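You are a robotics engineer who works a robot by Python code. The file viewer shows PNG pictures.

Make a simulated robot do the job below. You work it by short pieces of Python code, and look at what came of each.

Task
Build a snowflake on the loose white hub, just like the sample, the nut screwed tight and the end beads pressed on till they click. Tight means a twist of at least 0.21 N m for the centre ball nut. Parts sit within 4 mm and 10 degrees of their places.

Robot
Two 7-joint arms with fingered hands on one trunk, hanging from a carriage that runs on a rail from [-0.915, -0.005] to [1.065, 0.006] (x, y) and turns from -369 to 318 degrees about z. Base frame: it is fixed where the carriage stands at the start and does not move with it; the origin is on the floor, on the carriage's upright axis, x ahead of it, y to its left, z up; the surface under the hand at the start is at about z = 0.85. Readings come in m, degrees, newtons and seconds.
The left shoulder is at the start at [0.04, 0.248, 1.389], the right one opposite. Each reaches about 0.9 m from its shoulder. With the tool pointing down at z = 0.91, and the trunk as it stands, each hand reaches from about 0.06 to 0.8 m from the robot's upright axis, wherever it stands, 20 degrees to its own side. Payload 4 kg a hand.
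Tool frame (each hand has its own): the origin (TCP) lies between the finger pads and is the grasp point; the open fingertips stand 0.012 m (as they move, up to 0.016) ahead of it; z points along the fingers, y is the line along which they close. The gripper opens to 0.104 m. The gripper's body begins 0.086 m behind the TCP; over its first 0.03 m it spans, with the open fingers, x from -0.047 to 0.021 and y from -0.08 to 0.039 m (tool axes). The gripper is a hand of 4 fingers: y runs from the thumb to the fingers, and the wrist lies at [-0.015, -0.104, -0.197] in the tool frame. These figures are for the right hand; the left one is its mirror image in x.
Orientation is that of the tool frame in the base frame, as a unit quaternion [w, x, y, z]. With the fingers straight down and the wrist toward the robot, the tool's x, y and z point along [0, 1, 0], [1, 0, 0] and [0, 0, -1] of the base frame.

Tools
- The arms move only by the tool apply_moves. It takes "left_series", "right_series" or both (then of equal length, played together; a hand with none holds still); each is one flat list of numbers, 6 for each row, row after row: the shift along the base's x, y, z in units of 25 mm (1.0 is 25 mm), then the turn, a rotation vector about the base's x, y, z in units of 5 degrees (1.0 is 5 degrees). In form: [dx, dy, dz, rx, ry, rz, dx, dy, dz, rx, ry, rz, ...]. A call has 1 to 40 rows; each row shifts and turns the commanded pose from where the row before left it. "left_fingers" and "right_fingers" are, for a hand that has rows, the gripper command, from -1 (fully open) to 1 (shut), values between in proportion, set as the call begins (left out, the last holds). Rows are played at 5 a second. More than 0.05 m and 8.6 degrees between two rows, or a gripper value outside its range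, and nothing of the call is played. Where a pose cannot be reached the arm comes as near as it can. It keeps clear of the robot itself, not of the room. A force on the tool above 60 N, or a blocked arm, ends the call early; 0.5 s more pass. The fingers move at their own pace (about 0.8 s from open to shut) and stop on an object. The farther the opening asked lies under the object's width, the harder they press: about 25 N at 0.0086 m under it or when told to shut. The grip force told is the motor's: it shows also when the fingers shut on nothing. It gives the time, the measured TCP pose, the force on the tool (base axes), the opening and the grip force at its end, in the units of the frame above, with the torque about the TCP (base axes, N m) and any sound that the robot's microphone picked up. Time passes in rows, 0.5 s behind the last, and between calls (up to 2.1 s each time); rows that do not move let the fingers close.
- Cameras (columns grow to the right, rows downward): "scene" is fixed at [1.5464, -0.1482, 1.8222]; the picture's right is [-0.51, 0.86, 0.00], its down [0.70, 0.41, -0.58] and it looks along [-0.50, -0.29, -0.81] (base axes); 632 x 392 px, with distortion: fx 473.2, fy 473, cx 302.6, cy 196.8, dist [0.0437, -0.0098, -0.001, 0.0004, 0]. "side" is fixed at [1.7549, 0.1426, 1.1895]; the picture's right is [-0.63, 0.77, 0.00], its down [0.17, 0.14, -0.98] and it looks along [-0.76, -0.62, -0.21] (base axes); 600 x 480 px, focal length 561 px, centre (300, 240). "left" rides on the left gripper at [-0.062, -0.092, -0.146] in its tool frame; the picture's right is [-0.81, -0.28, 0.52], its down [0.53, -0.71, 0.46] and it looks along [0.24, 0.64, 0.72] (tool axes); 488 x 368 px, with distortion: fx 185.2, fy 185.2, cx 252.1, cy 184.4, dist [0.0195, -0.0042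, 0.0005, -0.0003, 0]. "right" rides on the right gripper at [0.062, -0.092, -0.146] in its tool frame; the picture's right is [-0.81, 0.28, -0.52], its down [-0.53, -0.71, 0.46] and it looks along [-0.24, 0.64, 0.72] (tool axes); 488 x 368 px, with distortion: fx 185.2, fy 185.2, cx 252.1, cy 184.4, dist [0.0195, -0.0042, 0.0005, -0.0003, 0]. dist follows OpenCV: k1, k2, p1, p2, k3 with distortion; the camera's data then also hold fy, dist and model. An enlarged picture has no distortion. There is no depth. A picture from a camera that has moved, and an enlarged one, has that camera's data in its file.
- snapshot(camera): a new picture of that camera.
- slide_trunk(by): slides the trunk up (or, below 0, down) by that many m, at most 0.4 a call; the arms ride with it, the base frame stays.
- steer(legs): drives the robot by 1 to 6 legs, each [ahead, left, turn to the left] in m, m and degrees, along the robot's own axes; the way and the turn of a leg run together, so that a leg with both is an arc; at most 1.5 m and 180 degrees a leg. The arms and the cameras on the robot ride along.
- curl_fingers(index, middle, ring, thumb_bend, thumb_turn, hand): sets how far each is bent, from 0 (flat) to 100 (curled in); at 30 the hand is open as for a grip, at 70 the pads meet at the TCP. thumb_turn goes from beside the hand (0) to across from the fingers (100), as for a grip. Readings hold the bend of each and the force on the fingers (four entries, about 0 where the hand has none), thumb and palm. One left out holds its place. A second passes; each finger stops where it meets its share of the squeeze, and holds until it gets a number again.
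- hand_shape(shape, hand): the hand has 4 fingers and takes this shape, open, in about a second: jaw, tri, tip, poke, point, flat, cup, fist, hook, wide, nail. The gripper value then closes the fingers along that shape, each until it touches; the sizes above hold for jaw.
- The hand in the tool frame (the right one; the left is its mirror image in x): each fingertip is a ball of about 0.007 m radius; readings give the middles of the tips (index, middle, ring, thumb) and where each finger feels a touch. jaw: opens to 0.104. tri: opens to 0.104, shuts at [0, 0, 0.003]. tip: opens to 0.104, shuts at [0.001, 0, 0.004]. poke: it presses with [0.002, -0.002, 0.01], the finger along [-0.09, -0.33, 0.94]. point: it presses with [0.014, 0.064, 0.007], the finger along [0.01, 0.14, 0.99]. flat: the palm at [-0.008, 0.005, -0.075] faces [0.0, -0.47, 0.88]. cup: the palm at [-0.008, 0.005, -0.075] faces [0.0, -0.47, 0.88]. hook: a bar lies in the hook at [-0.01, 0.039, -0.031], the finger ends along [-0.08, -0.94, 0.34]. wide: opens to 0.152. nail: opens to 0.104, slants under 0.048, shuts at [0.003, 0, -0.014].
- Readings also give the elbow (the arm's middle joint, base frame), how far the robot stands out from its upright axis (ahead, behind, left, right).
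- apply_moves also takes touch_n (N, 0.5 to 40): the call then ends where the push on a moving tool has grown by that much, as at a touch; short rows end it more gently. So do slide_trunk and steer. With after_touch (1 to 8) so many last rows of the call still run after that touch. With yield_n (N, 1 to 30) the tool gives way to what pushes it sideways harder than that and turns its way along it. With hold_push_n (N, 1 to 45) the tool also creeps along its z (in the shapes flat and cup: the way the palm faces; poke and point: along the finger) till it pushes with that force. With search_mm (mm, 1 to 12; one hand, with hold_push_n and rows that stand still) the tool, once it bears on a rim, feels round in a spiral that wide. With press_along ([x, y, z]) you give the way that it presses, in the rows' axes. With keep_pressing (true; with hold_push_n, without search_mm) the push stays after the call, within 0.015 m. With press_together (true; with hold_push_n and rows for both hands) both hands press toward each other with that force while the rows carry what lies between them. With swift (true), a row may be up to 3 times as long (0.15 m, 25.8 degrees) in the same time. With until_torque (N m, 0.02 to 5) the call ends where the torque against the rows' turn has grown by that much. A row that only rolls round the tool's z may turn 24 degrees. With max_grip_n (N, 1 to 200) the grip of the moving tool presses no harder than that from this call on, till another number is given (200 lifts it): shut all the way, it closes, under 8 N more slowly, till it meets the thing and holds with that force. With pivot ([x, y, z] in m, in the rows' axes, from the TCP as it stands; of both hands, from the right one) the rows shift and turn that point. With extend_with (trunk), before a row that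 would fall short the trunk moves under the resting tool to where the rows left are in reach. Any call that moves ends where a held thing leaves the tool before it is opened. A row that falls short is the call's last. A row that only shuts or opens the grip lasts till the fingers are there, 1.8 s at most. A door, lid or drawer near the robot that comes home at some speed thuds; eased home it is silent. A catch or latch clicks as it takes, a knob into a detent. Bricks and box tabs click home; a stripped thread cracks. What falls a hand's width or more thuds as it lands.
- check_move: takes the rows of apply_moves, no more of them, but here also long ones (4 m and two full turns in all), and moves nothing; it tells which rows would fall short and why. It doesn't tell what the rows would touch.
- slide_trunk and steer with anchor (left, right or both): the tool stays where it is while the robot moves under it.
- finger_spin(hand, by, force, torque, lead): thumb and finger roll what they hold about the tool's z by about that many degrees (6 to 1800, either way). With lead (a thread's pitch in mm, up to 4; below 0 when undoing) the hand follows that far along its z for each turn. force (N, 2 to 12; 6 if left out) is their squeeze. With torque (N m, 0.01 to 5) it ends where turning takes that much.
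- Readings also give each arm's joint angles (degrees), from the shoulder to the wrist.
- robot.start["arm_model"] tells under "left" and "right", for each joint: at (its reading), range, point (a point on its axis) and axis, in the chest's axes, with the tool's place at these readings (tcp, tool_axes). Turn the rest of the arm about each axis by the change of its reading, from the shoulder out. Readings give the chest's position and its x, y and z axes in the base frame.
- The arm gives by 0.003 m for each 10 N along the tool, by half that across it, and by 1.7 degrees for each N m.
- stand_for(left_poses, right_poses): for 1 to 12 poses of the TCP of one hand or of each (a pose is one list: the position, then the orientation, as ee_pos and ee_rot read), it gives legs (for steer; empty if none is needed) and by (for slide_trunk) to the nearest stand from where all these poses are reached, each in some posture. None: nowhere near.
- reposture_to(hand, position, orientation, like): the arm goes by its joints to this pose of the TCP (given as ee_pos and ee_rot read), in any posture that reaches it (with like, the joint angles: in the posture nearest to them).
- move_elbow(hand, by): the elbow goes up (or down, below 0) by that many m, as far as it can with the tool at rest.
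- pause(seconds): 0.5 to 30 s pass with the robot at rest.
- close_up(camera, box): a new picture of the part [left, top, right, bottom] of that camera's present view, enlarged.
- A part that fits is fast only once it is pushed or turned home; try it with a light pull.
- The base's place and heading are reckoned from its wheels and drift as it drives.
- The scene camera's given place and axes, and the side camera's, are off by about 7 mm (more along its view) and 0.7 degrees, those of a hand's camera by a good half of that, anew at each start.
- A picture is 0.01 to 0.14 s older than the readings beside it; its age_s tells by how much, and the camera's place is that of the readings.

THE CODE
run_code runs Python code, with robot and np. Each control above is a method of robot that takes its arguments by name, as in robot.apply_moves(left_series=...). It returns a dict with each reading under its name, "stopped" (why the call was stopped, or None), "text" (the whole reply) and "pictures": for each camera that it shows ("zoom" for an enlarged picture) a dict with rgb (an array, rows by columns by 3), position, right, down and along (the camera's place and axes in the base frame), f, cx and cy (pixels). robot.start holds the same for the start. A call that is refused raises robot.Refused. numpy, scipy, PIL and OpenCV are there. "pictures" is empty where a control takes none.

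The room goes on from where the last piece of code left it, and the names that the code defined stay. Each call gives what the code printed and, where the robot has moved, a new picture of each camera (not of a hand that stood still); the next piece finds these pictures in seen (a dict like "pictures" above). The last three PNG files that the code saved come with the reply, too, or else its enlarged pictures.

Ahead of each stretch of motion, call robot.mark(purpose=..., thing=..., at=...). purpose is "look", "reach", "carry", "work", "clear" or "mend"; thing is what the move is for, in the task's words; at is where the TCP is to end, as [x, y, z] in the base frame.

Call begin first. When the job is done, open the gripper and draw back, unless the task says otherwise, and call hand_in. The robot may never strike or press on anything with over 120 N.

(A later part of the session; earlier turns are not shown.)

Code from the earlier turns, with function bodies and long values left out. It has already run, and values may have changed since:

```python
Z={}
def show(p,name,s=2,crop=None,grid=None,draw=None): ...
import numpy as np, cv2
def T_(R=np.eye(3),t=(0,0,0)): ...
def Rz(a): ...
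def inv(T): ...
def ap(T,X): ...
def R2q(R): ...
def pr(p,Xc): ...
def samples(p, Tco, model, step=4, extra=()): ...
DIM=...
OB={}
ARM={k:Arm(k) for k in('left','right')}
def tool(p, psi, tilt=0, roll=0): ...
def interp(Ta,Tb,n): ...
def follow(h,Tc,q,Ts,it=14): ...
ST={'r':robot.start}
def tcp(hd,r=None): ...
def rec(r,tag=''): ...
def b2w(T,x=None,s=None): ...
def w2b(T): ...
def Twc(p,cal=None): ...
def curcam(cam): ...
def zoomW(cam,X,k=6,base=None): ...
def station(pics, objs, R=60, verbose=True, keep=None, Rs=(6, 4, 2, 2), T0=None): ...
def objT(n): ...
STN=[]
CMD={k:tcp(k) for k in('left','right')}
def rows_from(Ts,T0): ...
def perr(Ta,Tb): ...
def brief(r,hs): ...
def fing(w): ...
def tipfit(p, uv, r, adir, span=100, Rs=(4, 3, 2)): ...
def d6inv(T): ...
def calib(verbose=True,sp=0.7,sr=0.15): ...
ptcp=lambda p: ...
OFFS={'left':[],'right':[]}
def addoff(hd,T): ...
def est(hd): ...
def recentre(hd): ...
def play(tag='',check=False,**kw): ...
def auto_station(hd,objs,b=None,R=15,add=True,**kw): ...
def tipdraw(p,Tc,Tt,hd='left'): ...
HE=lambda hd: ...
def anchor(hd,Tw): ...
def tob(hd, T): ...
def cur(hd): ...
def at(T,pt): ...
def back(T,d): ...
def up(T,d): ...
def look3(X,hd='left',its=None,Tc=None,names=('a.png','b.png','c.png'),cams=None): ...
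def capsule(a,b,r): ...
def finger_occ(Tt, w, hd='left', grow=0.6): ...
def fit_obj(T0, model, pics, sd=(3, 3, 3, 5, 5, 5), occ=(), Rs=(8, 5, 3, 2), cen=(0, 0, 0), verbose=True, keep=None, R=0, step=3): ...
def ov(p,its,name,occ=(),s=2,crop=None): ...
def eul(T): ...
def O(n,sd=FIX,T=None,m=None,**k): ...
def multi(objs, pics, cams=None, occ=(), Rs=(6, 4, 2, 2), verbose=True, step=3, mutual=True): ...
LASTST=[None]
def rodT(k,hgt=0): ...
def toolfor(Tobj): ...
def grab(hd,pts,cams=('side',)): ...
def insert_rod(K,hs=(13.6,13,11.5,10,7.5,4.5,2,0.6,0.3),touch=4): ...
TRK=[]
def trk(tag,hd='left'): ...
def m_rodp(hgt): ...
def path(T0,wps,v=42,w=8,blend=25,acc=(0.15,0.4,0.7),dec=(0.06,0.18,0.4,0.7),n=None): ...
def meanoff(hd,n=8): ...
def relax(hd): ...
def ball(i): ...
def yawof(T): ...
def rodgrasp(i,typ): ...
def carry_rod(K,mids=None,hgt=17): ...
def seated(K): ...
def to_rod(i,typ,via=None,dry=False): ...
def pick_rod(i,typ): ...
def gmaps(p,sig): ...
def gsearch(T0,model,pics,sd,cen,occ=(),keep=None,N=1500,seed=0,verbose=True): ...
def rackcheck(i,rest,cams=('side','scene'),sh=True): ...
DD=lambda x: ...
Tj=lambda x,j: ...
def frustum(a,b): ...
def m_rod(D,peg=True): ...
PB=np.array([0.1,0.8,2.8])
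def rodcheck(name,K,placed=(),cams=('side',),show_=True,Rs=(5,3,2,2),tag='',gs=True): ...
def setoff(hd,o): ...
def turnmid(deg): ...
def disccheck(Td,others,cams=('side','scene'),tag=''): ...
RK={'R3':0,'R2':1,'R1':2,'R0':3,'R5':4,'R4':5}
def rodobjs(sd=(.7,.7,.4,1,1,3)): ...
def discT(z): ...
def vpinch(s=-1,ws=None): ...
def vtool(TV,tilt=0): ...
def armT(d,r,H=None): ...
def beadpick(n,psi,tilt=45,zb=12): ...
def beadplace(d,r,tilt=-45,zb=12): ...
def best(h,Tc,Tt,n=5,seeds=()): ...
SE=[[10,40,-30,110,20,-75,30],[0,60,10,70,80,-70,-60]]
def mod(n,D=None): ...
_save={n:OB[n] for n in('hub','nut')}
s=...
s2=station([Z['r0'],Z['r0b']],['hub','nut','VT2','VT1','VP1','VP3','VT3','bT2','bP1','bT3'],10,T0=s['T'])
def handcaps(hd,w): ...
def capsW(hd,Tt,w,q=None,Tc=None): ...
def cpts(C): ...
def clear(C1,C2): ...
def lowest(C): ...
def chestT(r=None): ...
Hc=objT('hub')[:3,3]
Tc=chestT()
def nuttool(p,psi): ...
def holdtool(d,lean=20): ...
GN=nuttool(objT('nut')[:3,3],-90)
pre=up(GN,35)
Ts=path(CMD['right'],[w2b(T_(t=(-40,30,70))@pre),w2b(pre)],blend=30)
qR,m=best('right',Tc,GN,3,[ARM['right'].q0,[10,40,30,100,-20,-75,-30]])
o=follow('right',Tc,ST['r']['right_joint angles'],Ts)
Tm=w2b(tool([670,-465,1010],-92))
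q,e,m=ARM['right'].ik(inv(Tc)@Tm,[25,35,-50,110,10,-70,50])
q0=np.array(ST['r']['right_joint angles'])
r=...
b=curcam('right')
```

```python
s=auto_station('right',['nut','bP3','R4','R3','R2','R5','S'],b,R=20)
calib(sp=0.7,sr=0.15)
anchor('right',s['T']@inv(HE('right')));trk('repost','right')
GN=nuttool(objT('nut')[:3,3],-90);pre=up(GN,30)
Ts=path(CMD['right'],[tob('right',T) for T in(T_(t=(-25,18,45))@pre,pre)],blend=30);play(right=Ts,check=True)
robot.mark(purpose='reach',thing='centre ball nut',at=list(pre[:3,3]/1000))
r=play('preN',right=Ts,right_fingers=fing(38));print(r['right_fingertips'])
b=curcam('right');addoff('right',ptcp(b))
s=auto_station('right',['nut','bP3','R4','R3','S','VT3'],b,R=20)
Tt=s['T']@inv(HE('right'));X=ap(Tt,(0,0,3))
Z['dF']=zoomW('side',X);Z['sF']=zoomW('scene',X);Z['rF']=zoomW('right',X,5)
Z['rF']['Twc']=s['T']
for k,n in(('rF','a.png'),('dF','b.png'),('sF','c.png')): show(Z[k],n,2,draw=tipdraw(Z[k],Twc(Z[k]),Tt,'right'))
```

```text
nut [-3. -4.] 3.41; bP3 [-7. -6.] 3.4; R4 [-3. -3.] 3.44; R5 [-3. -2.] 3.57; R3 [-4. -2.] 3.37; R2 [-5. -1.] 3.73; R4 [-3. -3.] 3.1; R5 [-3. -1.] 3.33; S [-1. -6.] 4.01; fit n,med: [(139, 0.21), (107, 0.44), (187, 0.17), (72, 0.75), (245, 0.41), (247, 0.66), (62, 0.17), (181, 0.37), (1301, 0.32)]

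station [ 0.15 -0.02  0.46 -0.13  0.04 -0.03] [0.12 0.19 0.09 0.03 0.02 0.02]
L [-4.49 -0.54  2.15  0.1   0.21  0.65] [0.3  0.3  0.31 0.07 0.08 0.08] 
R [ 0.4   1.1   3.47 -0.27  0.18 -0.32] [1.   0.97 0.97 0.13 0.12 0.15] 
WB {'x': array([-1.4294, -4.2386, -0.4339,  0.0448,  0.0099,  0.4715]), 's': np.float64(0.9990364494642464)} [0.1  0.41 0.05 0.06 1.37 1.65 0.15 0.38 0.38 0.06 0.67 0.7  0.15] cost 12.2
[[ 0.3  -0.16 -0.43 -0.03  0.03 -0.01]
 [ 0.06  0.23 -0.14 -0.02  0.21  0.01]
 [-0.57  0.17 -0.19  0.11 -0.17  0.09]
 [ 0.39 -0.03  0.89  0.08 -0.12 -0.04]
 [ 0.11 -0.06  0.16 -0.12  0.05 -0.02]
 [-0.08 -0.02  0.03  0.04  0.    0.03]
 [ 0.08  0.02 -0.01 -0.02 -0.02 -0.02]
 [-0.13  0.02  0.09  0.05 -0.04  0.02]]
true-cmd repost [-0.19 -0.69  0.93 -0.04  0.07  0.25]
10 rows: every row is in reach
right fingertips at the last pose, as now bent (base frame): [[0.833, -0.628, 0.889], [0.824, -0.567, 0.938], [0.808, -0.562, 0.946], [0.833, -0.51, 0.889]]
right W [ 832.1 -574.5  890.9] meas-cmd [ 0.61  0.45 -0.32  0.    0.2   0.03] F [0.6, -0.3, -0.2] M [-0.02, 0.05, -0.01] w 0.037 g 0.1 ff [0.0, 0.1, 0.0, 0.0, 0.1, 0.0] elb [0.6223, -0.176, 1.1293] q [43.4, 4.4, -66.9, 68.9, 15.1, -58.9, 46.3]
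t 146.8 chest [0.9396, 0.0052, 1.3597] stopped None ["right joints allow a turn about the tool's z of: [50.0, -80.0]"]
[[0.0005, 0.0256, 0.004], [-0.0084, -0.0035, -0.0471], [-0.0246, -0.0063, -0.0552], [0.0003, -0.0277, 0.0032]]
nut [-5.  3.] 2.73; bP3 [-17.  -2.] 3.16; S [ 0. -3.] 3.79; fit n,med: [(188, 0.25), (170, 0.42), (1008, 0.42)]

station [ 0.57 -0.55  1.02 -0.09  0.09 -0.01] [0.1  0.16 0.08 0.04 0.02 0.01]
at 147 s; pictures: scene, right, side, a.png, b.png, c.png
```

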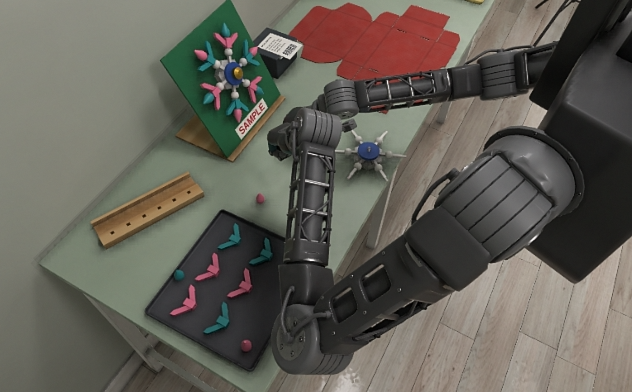

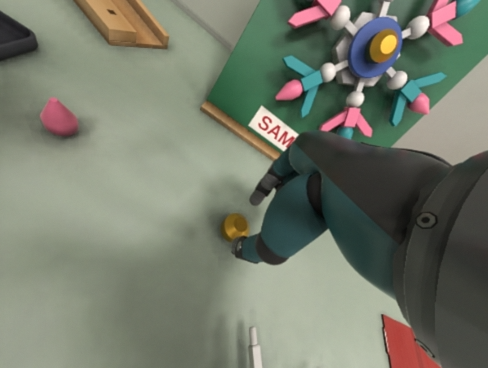

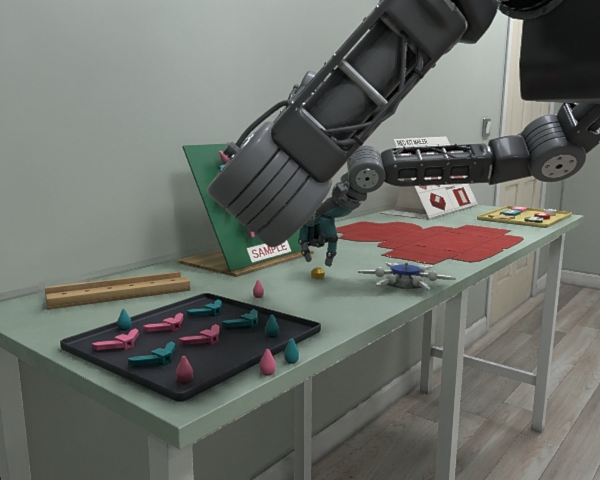

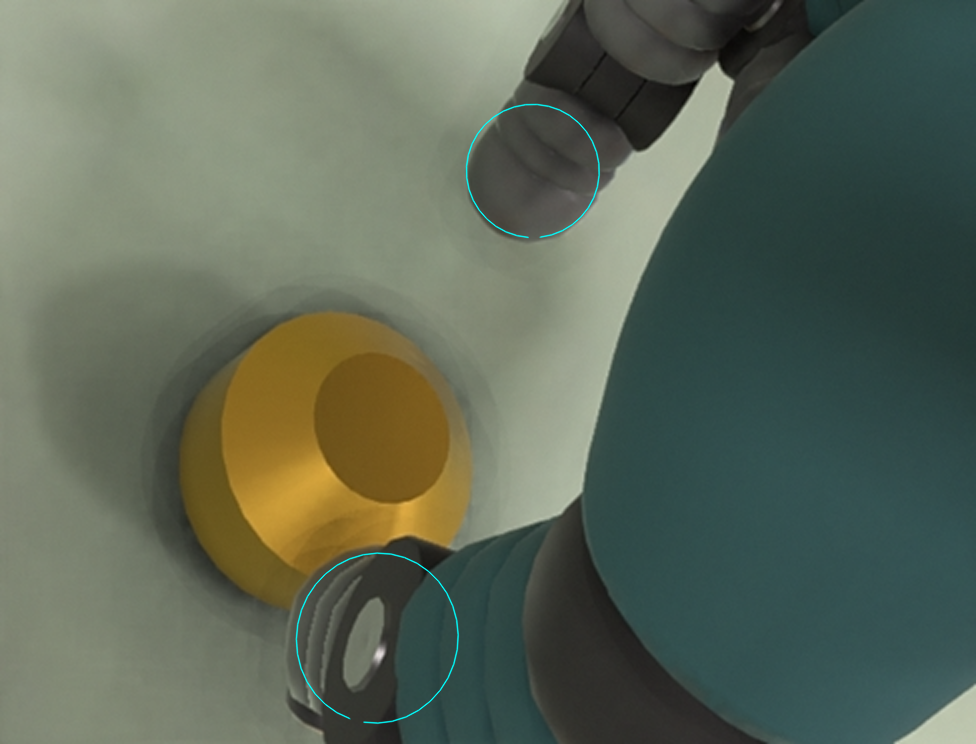

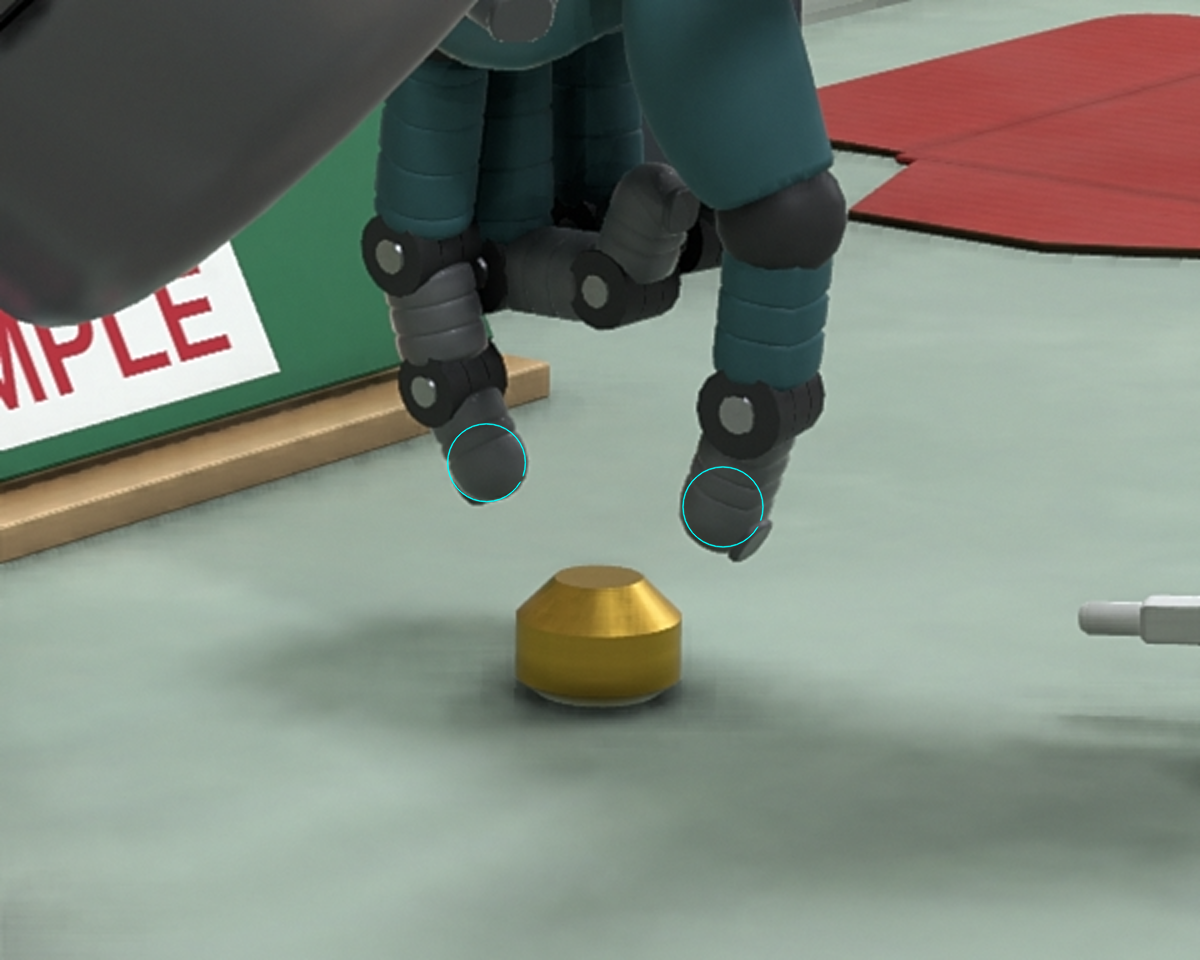

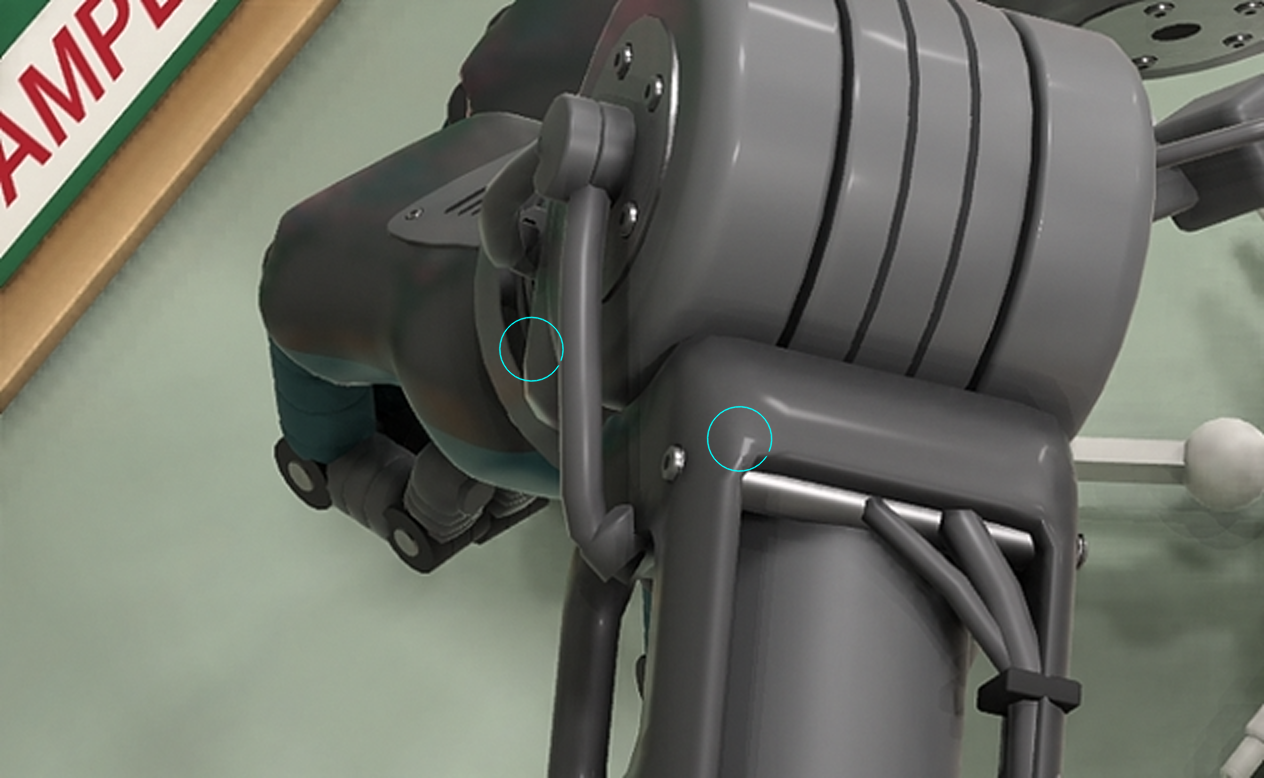

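```python
anchor('right',Tt);trk('preN','right')
def nuttool(p,psi): return at(tool(np.asarray(p,float)+[0,0,10.3],psi),(0.3,0.0,3.6))
GN=nuttool(objT('nut')[:3,3],-90)
robot.mark(purpose='reach',thing='centre ball nut',at=list(GN[:3,3]/1000))
r=play('downN',right=path(CMD['right'],[tob('right',GN)],v=11,acc=(0.4,0.8),dec=(0.12,0.35,0.7)),touch_n=4)
r=play('closeN',right=[CMD['right']]*3,right_fingers=1,max_grip_n=12);print(r['right_fingertips'])
X=ap(objT('nut'),(0,0,10));p0=zoomW('side',X);p1=zoomW('right',X);show(p0,'a.png',3,(170,120,430,320));show(p1,'b.png',1.5);
```

```text
true-cmd preN [-0.3  -1.33  0.53 -0.02  0.2   0.07]
right W [ 831.2 -575.   862.7] meas-cmd [-0.11 -0.17 -0.7   0.03  0.32 -0.14] F [0.3, 0.2, -0.1] M [-0.04, 0.02, 0.0] w 0.037 g 0.0 ff [0.2, 0.0, 0.0, 0.0, 0.1, 0.0] elb [0.6304, -0.1743, 1.1303] q [43.2, 3.5, -68.7, 64.6, 14.6, -55.0, 47.5]
t 148.5 chest [0.9406, 0.0053, 1.3582] stopped None ["right joints allow a turn about the tool's z of: [50.0, -70.0]"]
right W [ 831.2 -575.   862.8] meas-cmd [-0.11 -0.17 -0.6   0.03  0.32 -0.14] F [-0.3, 0.3, -0.2] M [0.02, -0.02, -0.02] w 0.028 g 12.3 ff [9.7, 0.0, 0.0, 0.0, 9.7, 0.0] elb [0.6304, -0.1743, 1.1303] q [43.2, 3.5, -68.7, 64.6, 14.6, -55.1, 47.5]
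t 150.2 chest [0.9407, 0.0053, 1.3582] stopped None ["right joints allow a turn about the tool's z of: [50.0, -70.0]"]
[[0.0012, 0.0211, 0.0026], [-0.0093, -0.004, -0.0549], [-0.0253, -0.006, -0.063], [-0.0001, -0.0184, 0.0015]]
at 150 s; pictures: scene, right, side, a.png, b.png
```

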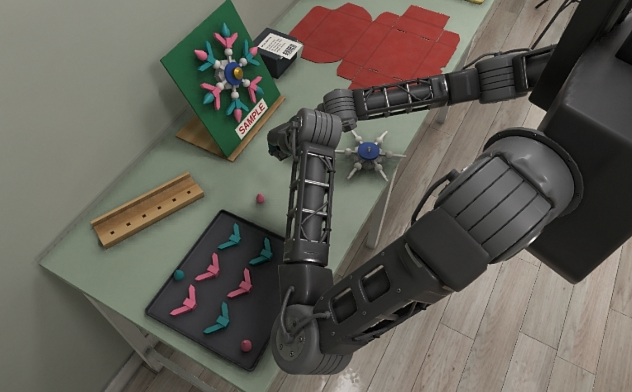

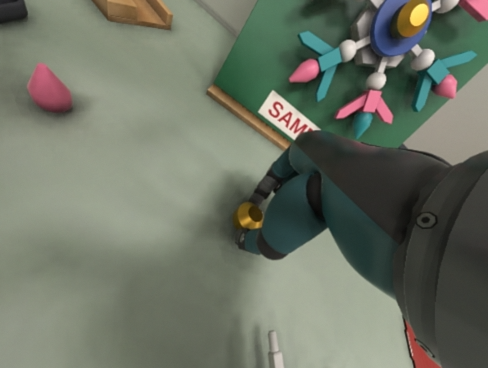

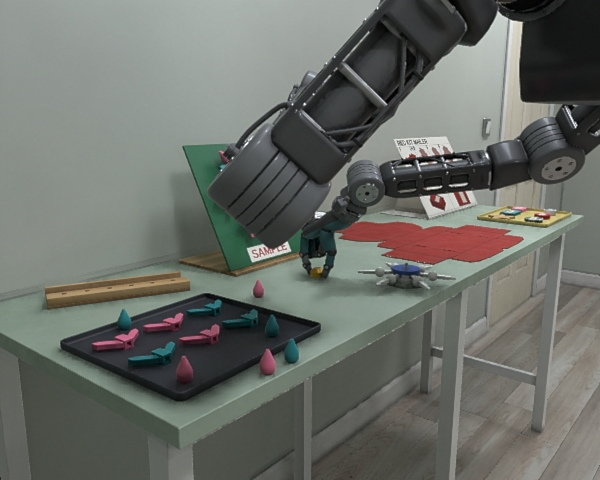

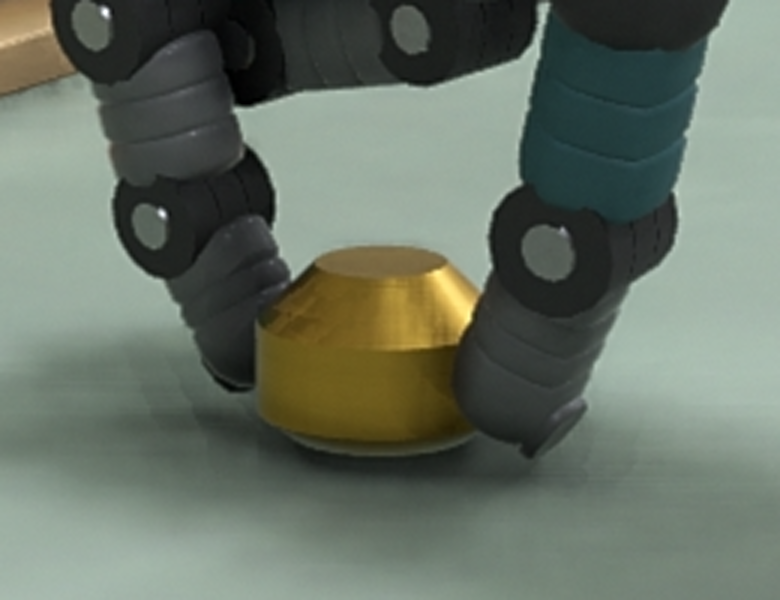

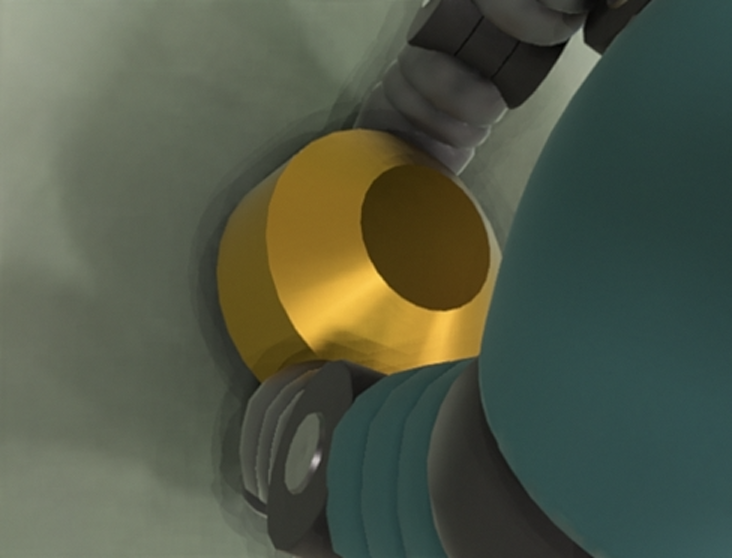

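```python
INR=inv(cur('right'))@objT('nut')
Hc=objT('hub')[:3,3];dH=yawof(objT('hub'))-60
TRh=T_(t=Hc+[0,0,32.5])@inv(INR)
c0=CMD['right'];relax('right')
TsR=[up(c0,3),up(c0,10)]+path(up(c0,10),[tob('right',T) for T in(T_(t=(-8,15,75))@GN,up(TRh,22),TRh)],v=36,blend=25,acc=(0.4,0.7))
setoff('left',np.zeros(6))
GH=at(tool(ball(4),dH-90,-20),PB);preH=back(GH,26)
TsL=[CMD['left']]*3+path(CMD['left'],[tob('left',T) for T in(T_(t=(45,-25,45))@preH,preH)],v=28,blend=30)
n=max(len(TsR),len(TsL));TsR+=[TsR[-1]]*(n-len(TsR));TsL=[TsL[0]]*(n-len(TsL))+TsL
def sim(TsL,TsR,wl,wr):
    Tc=chestT();oL=follow('left',Tc,ST['r']['left_joint angles'],TsL);oR=follow('right',Tc,ST['r']['right_joint angles'],TsR)
    print('clear',[clear(capsW('left',a,wl,p[0],Tc),capsW('right',b,wr,q[0],Tc))[0].item() for a,b,p,q in zip(TsL,TsR,oL,oR)],'margin',int(min(p[2] for p in oL)),int(min(p[2] for p in oR)))
sim(TsL,TsR,30,30);play(left=TsL,right=TsR,check=True)
```

```text
clear [62.3, 62.2, 61.3, 58.6, 59.8, 66.3, 68.1, 81.4, 90.2, 88.4, 74.5, 56.1, 41.6, 33.5, 30.6, 29.6, 29.4] margin 17 27
17 rows: every row is in reach
left fingertips at the last pose, as now bent (base frame): [[0.739, -0.478, 0.894], [0.791, -0.482, 0.939], [0.801, -0.497, 0.941], [0.815, -0.443, 0.895]]
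right fingertips at the last pose, as now bent (base frame): [[0.75, -0.424, 0.911], [0.74, -0.399, 0.969], [0.724, -0.397, 0.977], [0.75, -0.385, 0.912]]
at 150 s; pictures: scene, side
```

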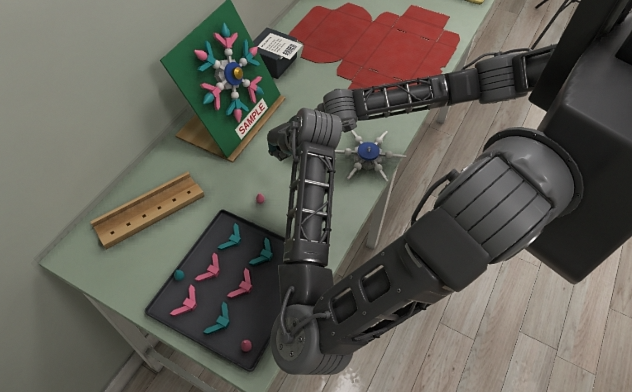

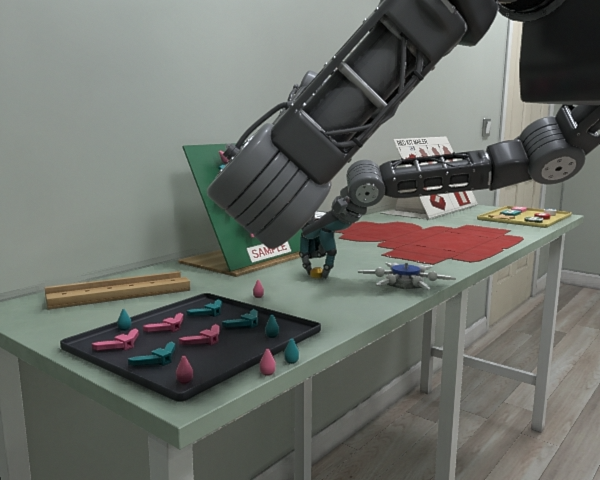

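```python
robot.mark(purpose='carry',thing='centre ball nut',at=list(TRh[:3,3]/1000))
r=play('carryN',left=TsL,right=TsR,left_fingers=fing(27))
def grab2(ptsL,ptsR,fixed):
    pics=[]
    for hd,pts in(('left',ptsL),('right',ptsR)):
        if pts: pics+=grab(hd,pts,())
    return pics+[zoomW(c,X) for c,X in fixed]
H=objT('hub');hp=lambda a,rr,z=3:ap(H@T_(Rz(a)),(rr,0,z))
pics=grab2([hp(-60,45),hp(0,20,15),hp(30,65)],[hp(0,0,35),hp(0,60),hp(60,60)],[('side',hp(0,0,15))])
for p,n in zip((pics[1],pics[3],pics[-1]),('a.png','b.png','c.png')):
    p['Twc']=cur(p['cam'])@HE(p['cam']) if p['cam'] in CMD else Twc(p)
    ov(p,[(cur('right')@INR,mod('nut')),(objT('disc'),mod('disc'))]+[(objT(n),m_rod(DIM,False)) for n in RK],n,(),1.5)
```

```text
left W [ 774.6 -467.1  897.3] meas-cmd [-0.04  0.51 -0.25  0.04  0.13  0.13] F [0.1, -0.5, -0.7] M [-0.01, 0.05, -0.01] w 0.0276 g 0.1 ff [0.1, 0.0, 0.0, 0.0, 0.0, 0.0] elb [1.1963, -0.2849, 1.0854] q [26.2, 18.8, -43.8, 85.2, 55.7, -58.4, -8.1]
right W [ 748.2 -408.9  913.6] meas-cmd [ 1.08  0.27 -0.02  0.01  0.26 -0.06] F [-0.4, 0.9, 0.6] M [0.03, 0.0, 0.01] w 0.0277 g 11.8 ff [9.8, 0.0, 0.0, 0.0, 9.7, 0.0] elb [0.4905, -0.0457, 1.1184] q [30.1, 35.1, -66.5, 112.7, 12.1, -68.4, 53.7]
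t 154.1 chest [0.9407, 0.006, 1.3597] stopped None ["left joints allow a turn about the tool's z of: [80.0, -120.0]", "right joints allow a turn about the tool's z of: [80.0, -220.0]"]
at 154 s; pictures: scene, right, left, side, a.png, b.png, c.png
```

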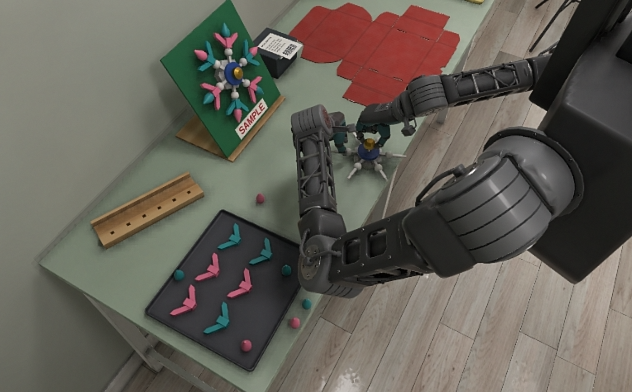

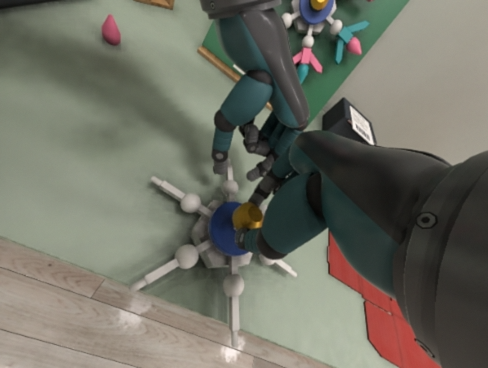

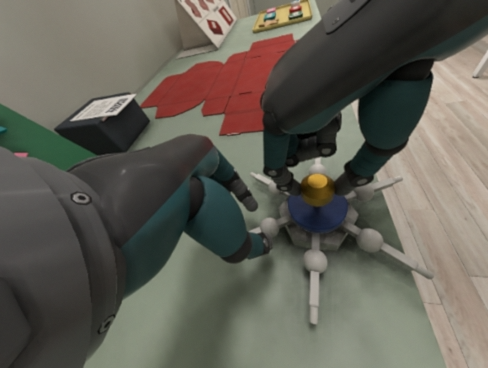

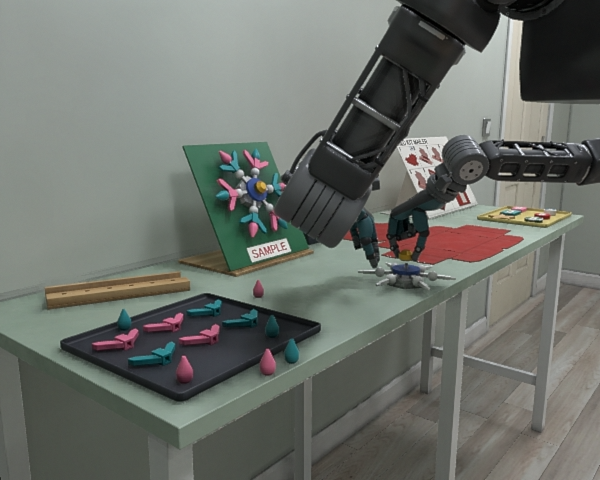

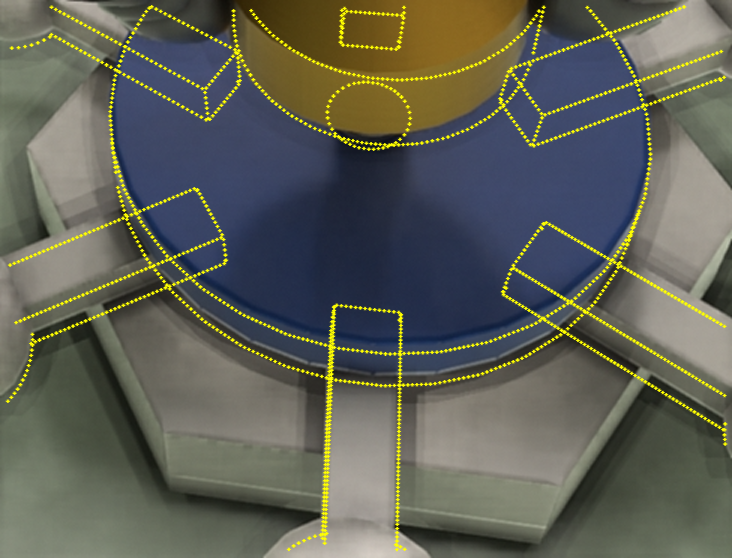

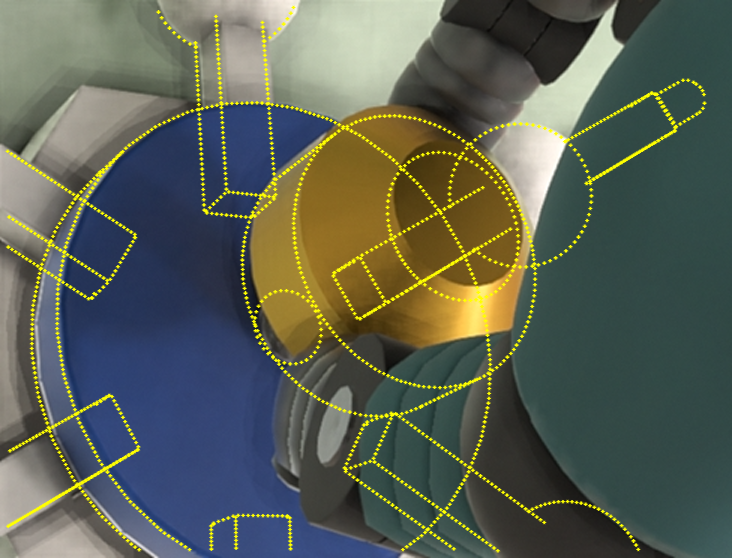

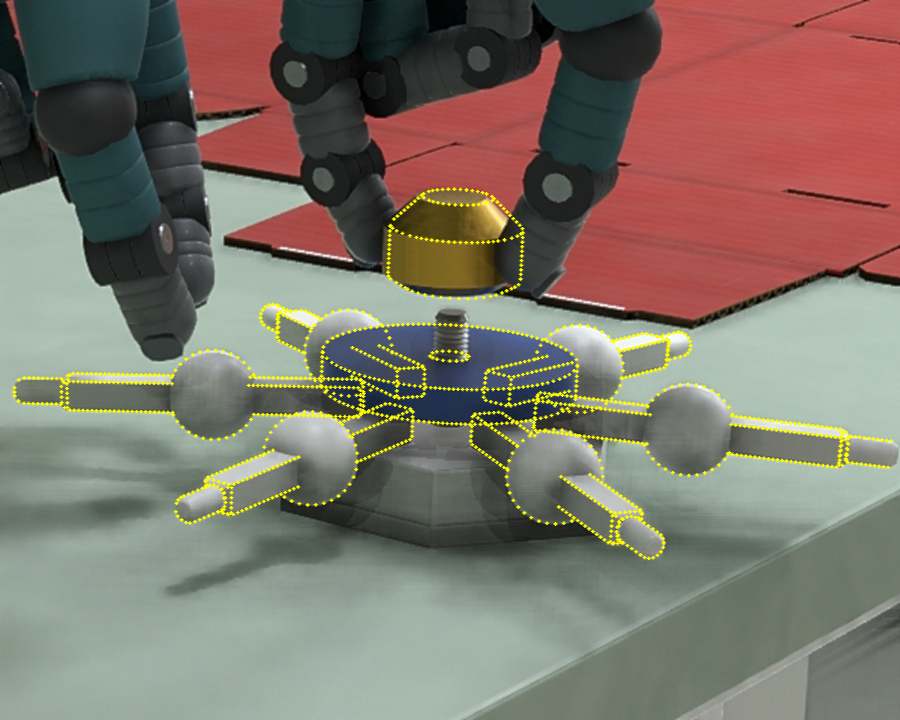

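```python
WID={'left':27,'right':30}
def occs():
    o=[]
    for hd in('left','right'):
        Tt=cur(hd);o+=finger_occ(Tt,WID[hd],hd)
        o+=[capsule(a,b,r) for a,b,r in capsW(hd,Tt,WID[hd])[6:15]]
    return o
def both(objs,pics,Rs=(14,9,5,3,2),tag='',sdc=(1.5,1.5,1.5,.2,.2,.2),verbose=True,store=True):
    cams={hd:(cur(hd)@HE(hd),sdc) for hd in('left','right') if any(p['cam']==hd for p in pics)}
    res=multi(objs,pics,cams,occs(),Rs,verbose=False,step=4)
    if verbose:
        st=LASTST[0];print('n',sum(s[0] for s in st),'med',np.round(np.average([s[1] for s in st],weights=[s[0]+1e-9 for s in st]),2),'worst',max([s[1] for s in st if s[0]>40] or [0]))
    for hd in cams:
        Tt=res[hd]@inv(HE(hd));e=perr(Tt,cur(hd));anchor(hd,Tt);TRK.append((tag,hd,perr(Tt,b2w(CMD[hd]))))
        if verbose: print(hd,'err',e.round(2),'true-cmd',TRK[-1][2].round(2))
    if store:
        for o in objs: OB[o['n']]=res[o['n']]
    return res
def showall(pics,objs,res,idx,s=1.4):
    its=[(res[o['n']],o['m']) for o in objs];sol=[[ap(T,q) for q in m(np.array([100.,200,500]))[3]] for T,m in its];oc=occs()
    for i,n in zip(idx,('a.png','b.png','c.png')):
        p=pics[i];dr=[]
        for j,(T,m) in enumerate(its):
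            Xc=ap(inv(Twc(p))@T,objs[j]['cen'])
            if Xc[2]<10 or np.abs(pr(p,Xc)-[250,200]).max()>700:continue
            idx_,uv,tn,X=samples(p,inv(Twc(p))@T,m,4,[ap(inv(T),q) for q in oc+[q for k in range(len(its)) if k!=j for q in sol[k]]])
            if len(uv):dr.append(('p',uv,(255,255,0)))
        show(p,n,s,draw=dr)
DIM.update(n0=12,nz1=2.5)
objs=[O('hub',(.5,.5,.05,.02,.02,.5)),O('disc',(.5,.5,.3,.3,.3,.01)),O('nut',(2,2,2,3,3,.01),cur('right')@INR)]+rodobjs((.4,.4,.3,1,1,1))
for p in pics: p.pop('Twc',None)
res=both(objs,pics,tag='carryN');INR=inv(cur('right'))@res['nut']
print('nut in hub',eul(inv(res['hub'])@res['nut']),'in hand',eul(INR))
showall(pics,objs,res,(1,3,6))
GH=at(tool(ball(4)+[0,0,0.7],dH-90,-20),PB)
robot.mark(purpose='reach',thing='white hub, by one rod',at=list(GH[:3,3]/1000))
r=play('downH',left=path(CMD['left'],[tob('left',GH)],v=11,acc=(0.4,0.8),dec=(0.12,0.35,0.7)),touch_n=4)
```

```text
n 4048 med 0.3 worst 0.71
left err [ 1.12  0.08 -0.64 -0.14  0.14  0.09] true-cmd [ 1.12  0.08 -0.64 -0.14  0.14  0.09]
right err [ 0.49 -0.29 -0.95 -0.02  0.03 -0.12] true-cmd [ 0.24 -1.3  -0.22 -0.06  0.17  0.04]
nut in hub [ 0.81 -0.71 32.73  4.9   0.41  1.35] in hand [   0.51    0.53   12.72   -0.12   -0.39 -178.65]
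left W [ 770.3 -459.4  875.2] meas-cmd [ 0.52  0.17  0.71 -0.1   0.27  0.22] F [-0.1, -0.3, 0.4] M [-0.03, 0.01, 0.0] w 0.0276 g 0.1 ff [0.0, 0.0, 0.0, 0.0, 0.0, 0.0] elb [1.1883, -0.2771, 1.0833] q [25.1, 17.6, -44.8, 82.7, 54.9, -55.8, -9.5]
t 155.7 chest [0.9407, 0.0061, 1.3597] stopped None ["left joints allow a turn about the tool's z of: [80.0, -110.0]"]
at 156 s; pictures: scene, left, side, a.png, b.png, c.png
```

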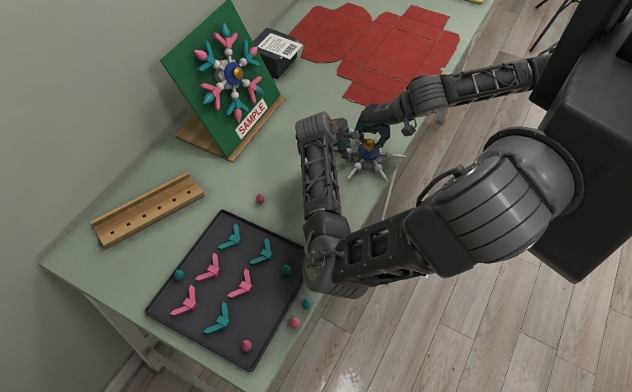

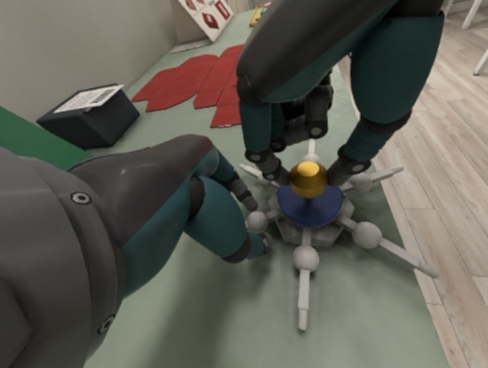

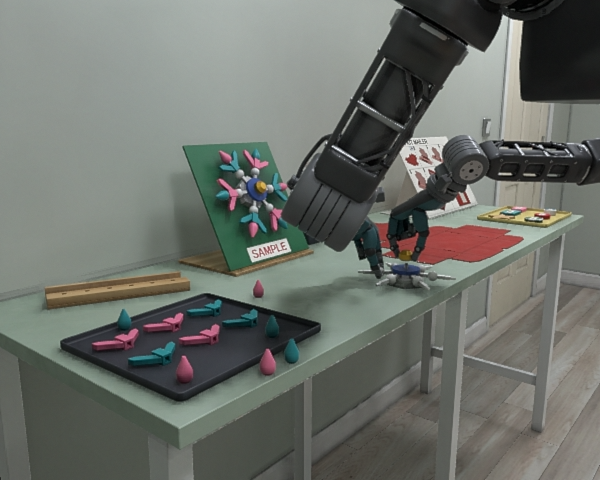

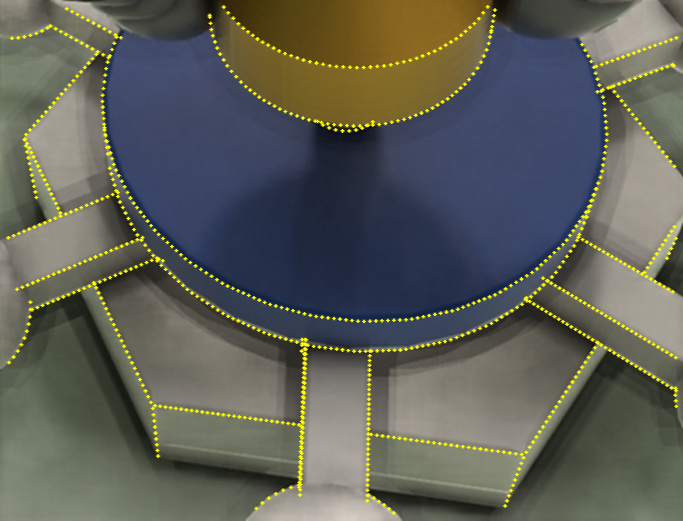

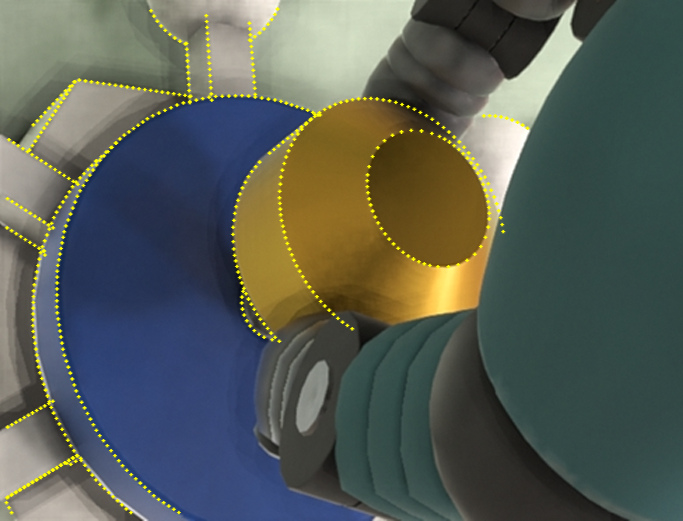

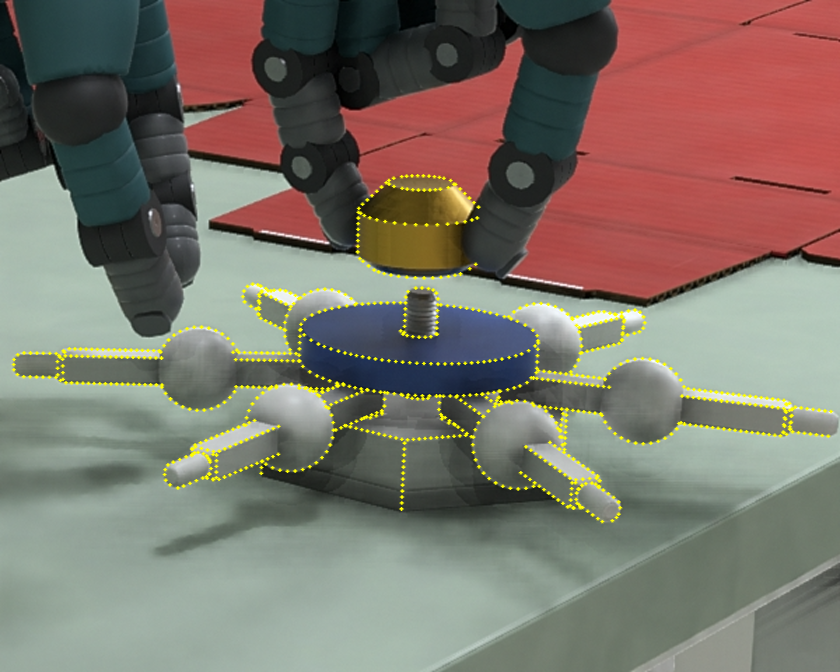

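```python
robot.mark(purpose='reach',thing='white hub, by one rod',at=list(GH[:3,3]/1000))
r=play('closeH',left=[CMD['left']]*2,left_fingers=1,max_grip_n=16);WID['left']=20
def nutcheck(tag,Tn=None,sdn=(2,2,2,3,3,.01),sh=(1,3,5),Rs=(14,9,5,3,2)):
    H=objT('hub');hp=lambda a,rr,z=3:ap(H@T_(Rz(a)),(rr,0,z));Tn=cur('right')@INR if Tn is None else Tn;Xn=ap(Tn,(0,0,5))
    pics=grab2([hp(-60,45),Xn,hp(30,65)],[Xn,hp(30,60)],[('side',hp(0,0,15)),('scene',hp(0,0,15))])
    objs=[O('hub',(1,1,.1,.1,.1,1)),O('disc',(1,1,.5,.5,.5,.01)),O('nut',sdn,Tn)]+rodobjs((1,1,.7,1,2,2))
    res=both(objs,pics,Rs,tag=tag)
    print('hub',eul(res['hub']),'disc',eul(inv(res['hub'])@res['disc']),'\nnut in hub',eul(inv(res['hub'])@res['nut']),'in hand',eul(inv(cur('right'))@res['nut']))
    print('rods',[eul(inv(rodT(k))@OB[n])[2:5].tolist() for n,k in RK.items()])
    if sh: showall(pics,objs,res,sh)
    return res,pics
res,pics=nutcheck('closeH');INR=inv(cur('right'))@res['nut']
```

```text
left W [ 770.3 -459.6  875.3] meas-cmd [ 0.52 -0.03  0.81 -0.1   0.27  0.22] F [0.1, 0.7, 0.8] M [-0.01, 0.01, -0.01] w 0.018 g 16.2 ff [12.9, 0.0, 0.1, 0.0, 13.1, 0.0] elb [1.1893, -0.2828, 1.0824] q [25.1, 17.6, -44.8, 82.8, 54.9, -55.8, -9.4]
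t 156.8 chest [0.9408, 0.006, 1.3597] stopped None ["left joints allow a turn about the tool's z of: [80.0, -110.0]"]
n 3822 med 0.31 worst 0.56
left err [-0.18  0.36  0.89 -0.06  0.12  0.04] true-cmd [ 0.93  0.43  0.25 -0.2   0.26  0.13]
right err [-0.01  0.24  0.36  0.02 -0.02 -0.04] true-cmd [ 0.23 -1.06  0.14 -0.03  0.15 -0.  ]
hub [ 747.21 -410.2   867.94   -5.12   -0.02    0.02] disc [ 0.24 -0.29  7.78  5.12  0.03  0.02] 
nut in hub [ 1.39 -0.79 32.48  5.11 -0.55  1.07] in hand [   1.2     0.9    13.32   -0.14    0.59 -178.91]
rods [[0.53, 0.19, 3.04], [0.63, 0.03, 3.06], [0.66, 0.22, 3.07], [0.65, 0.11, 2.99], [0.75, 0.33, 2.97], [0.55, -0.35, 2.93]]
at 157 s; pictures: scene, left, side, a.png, b.png, c.png
```

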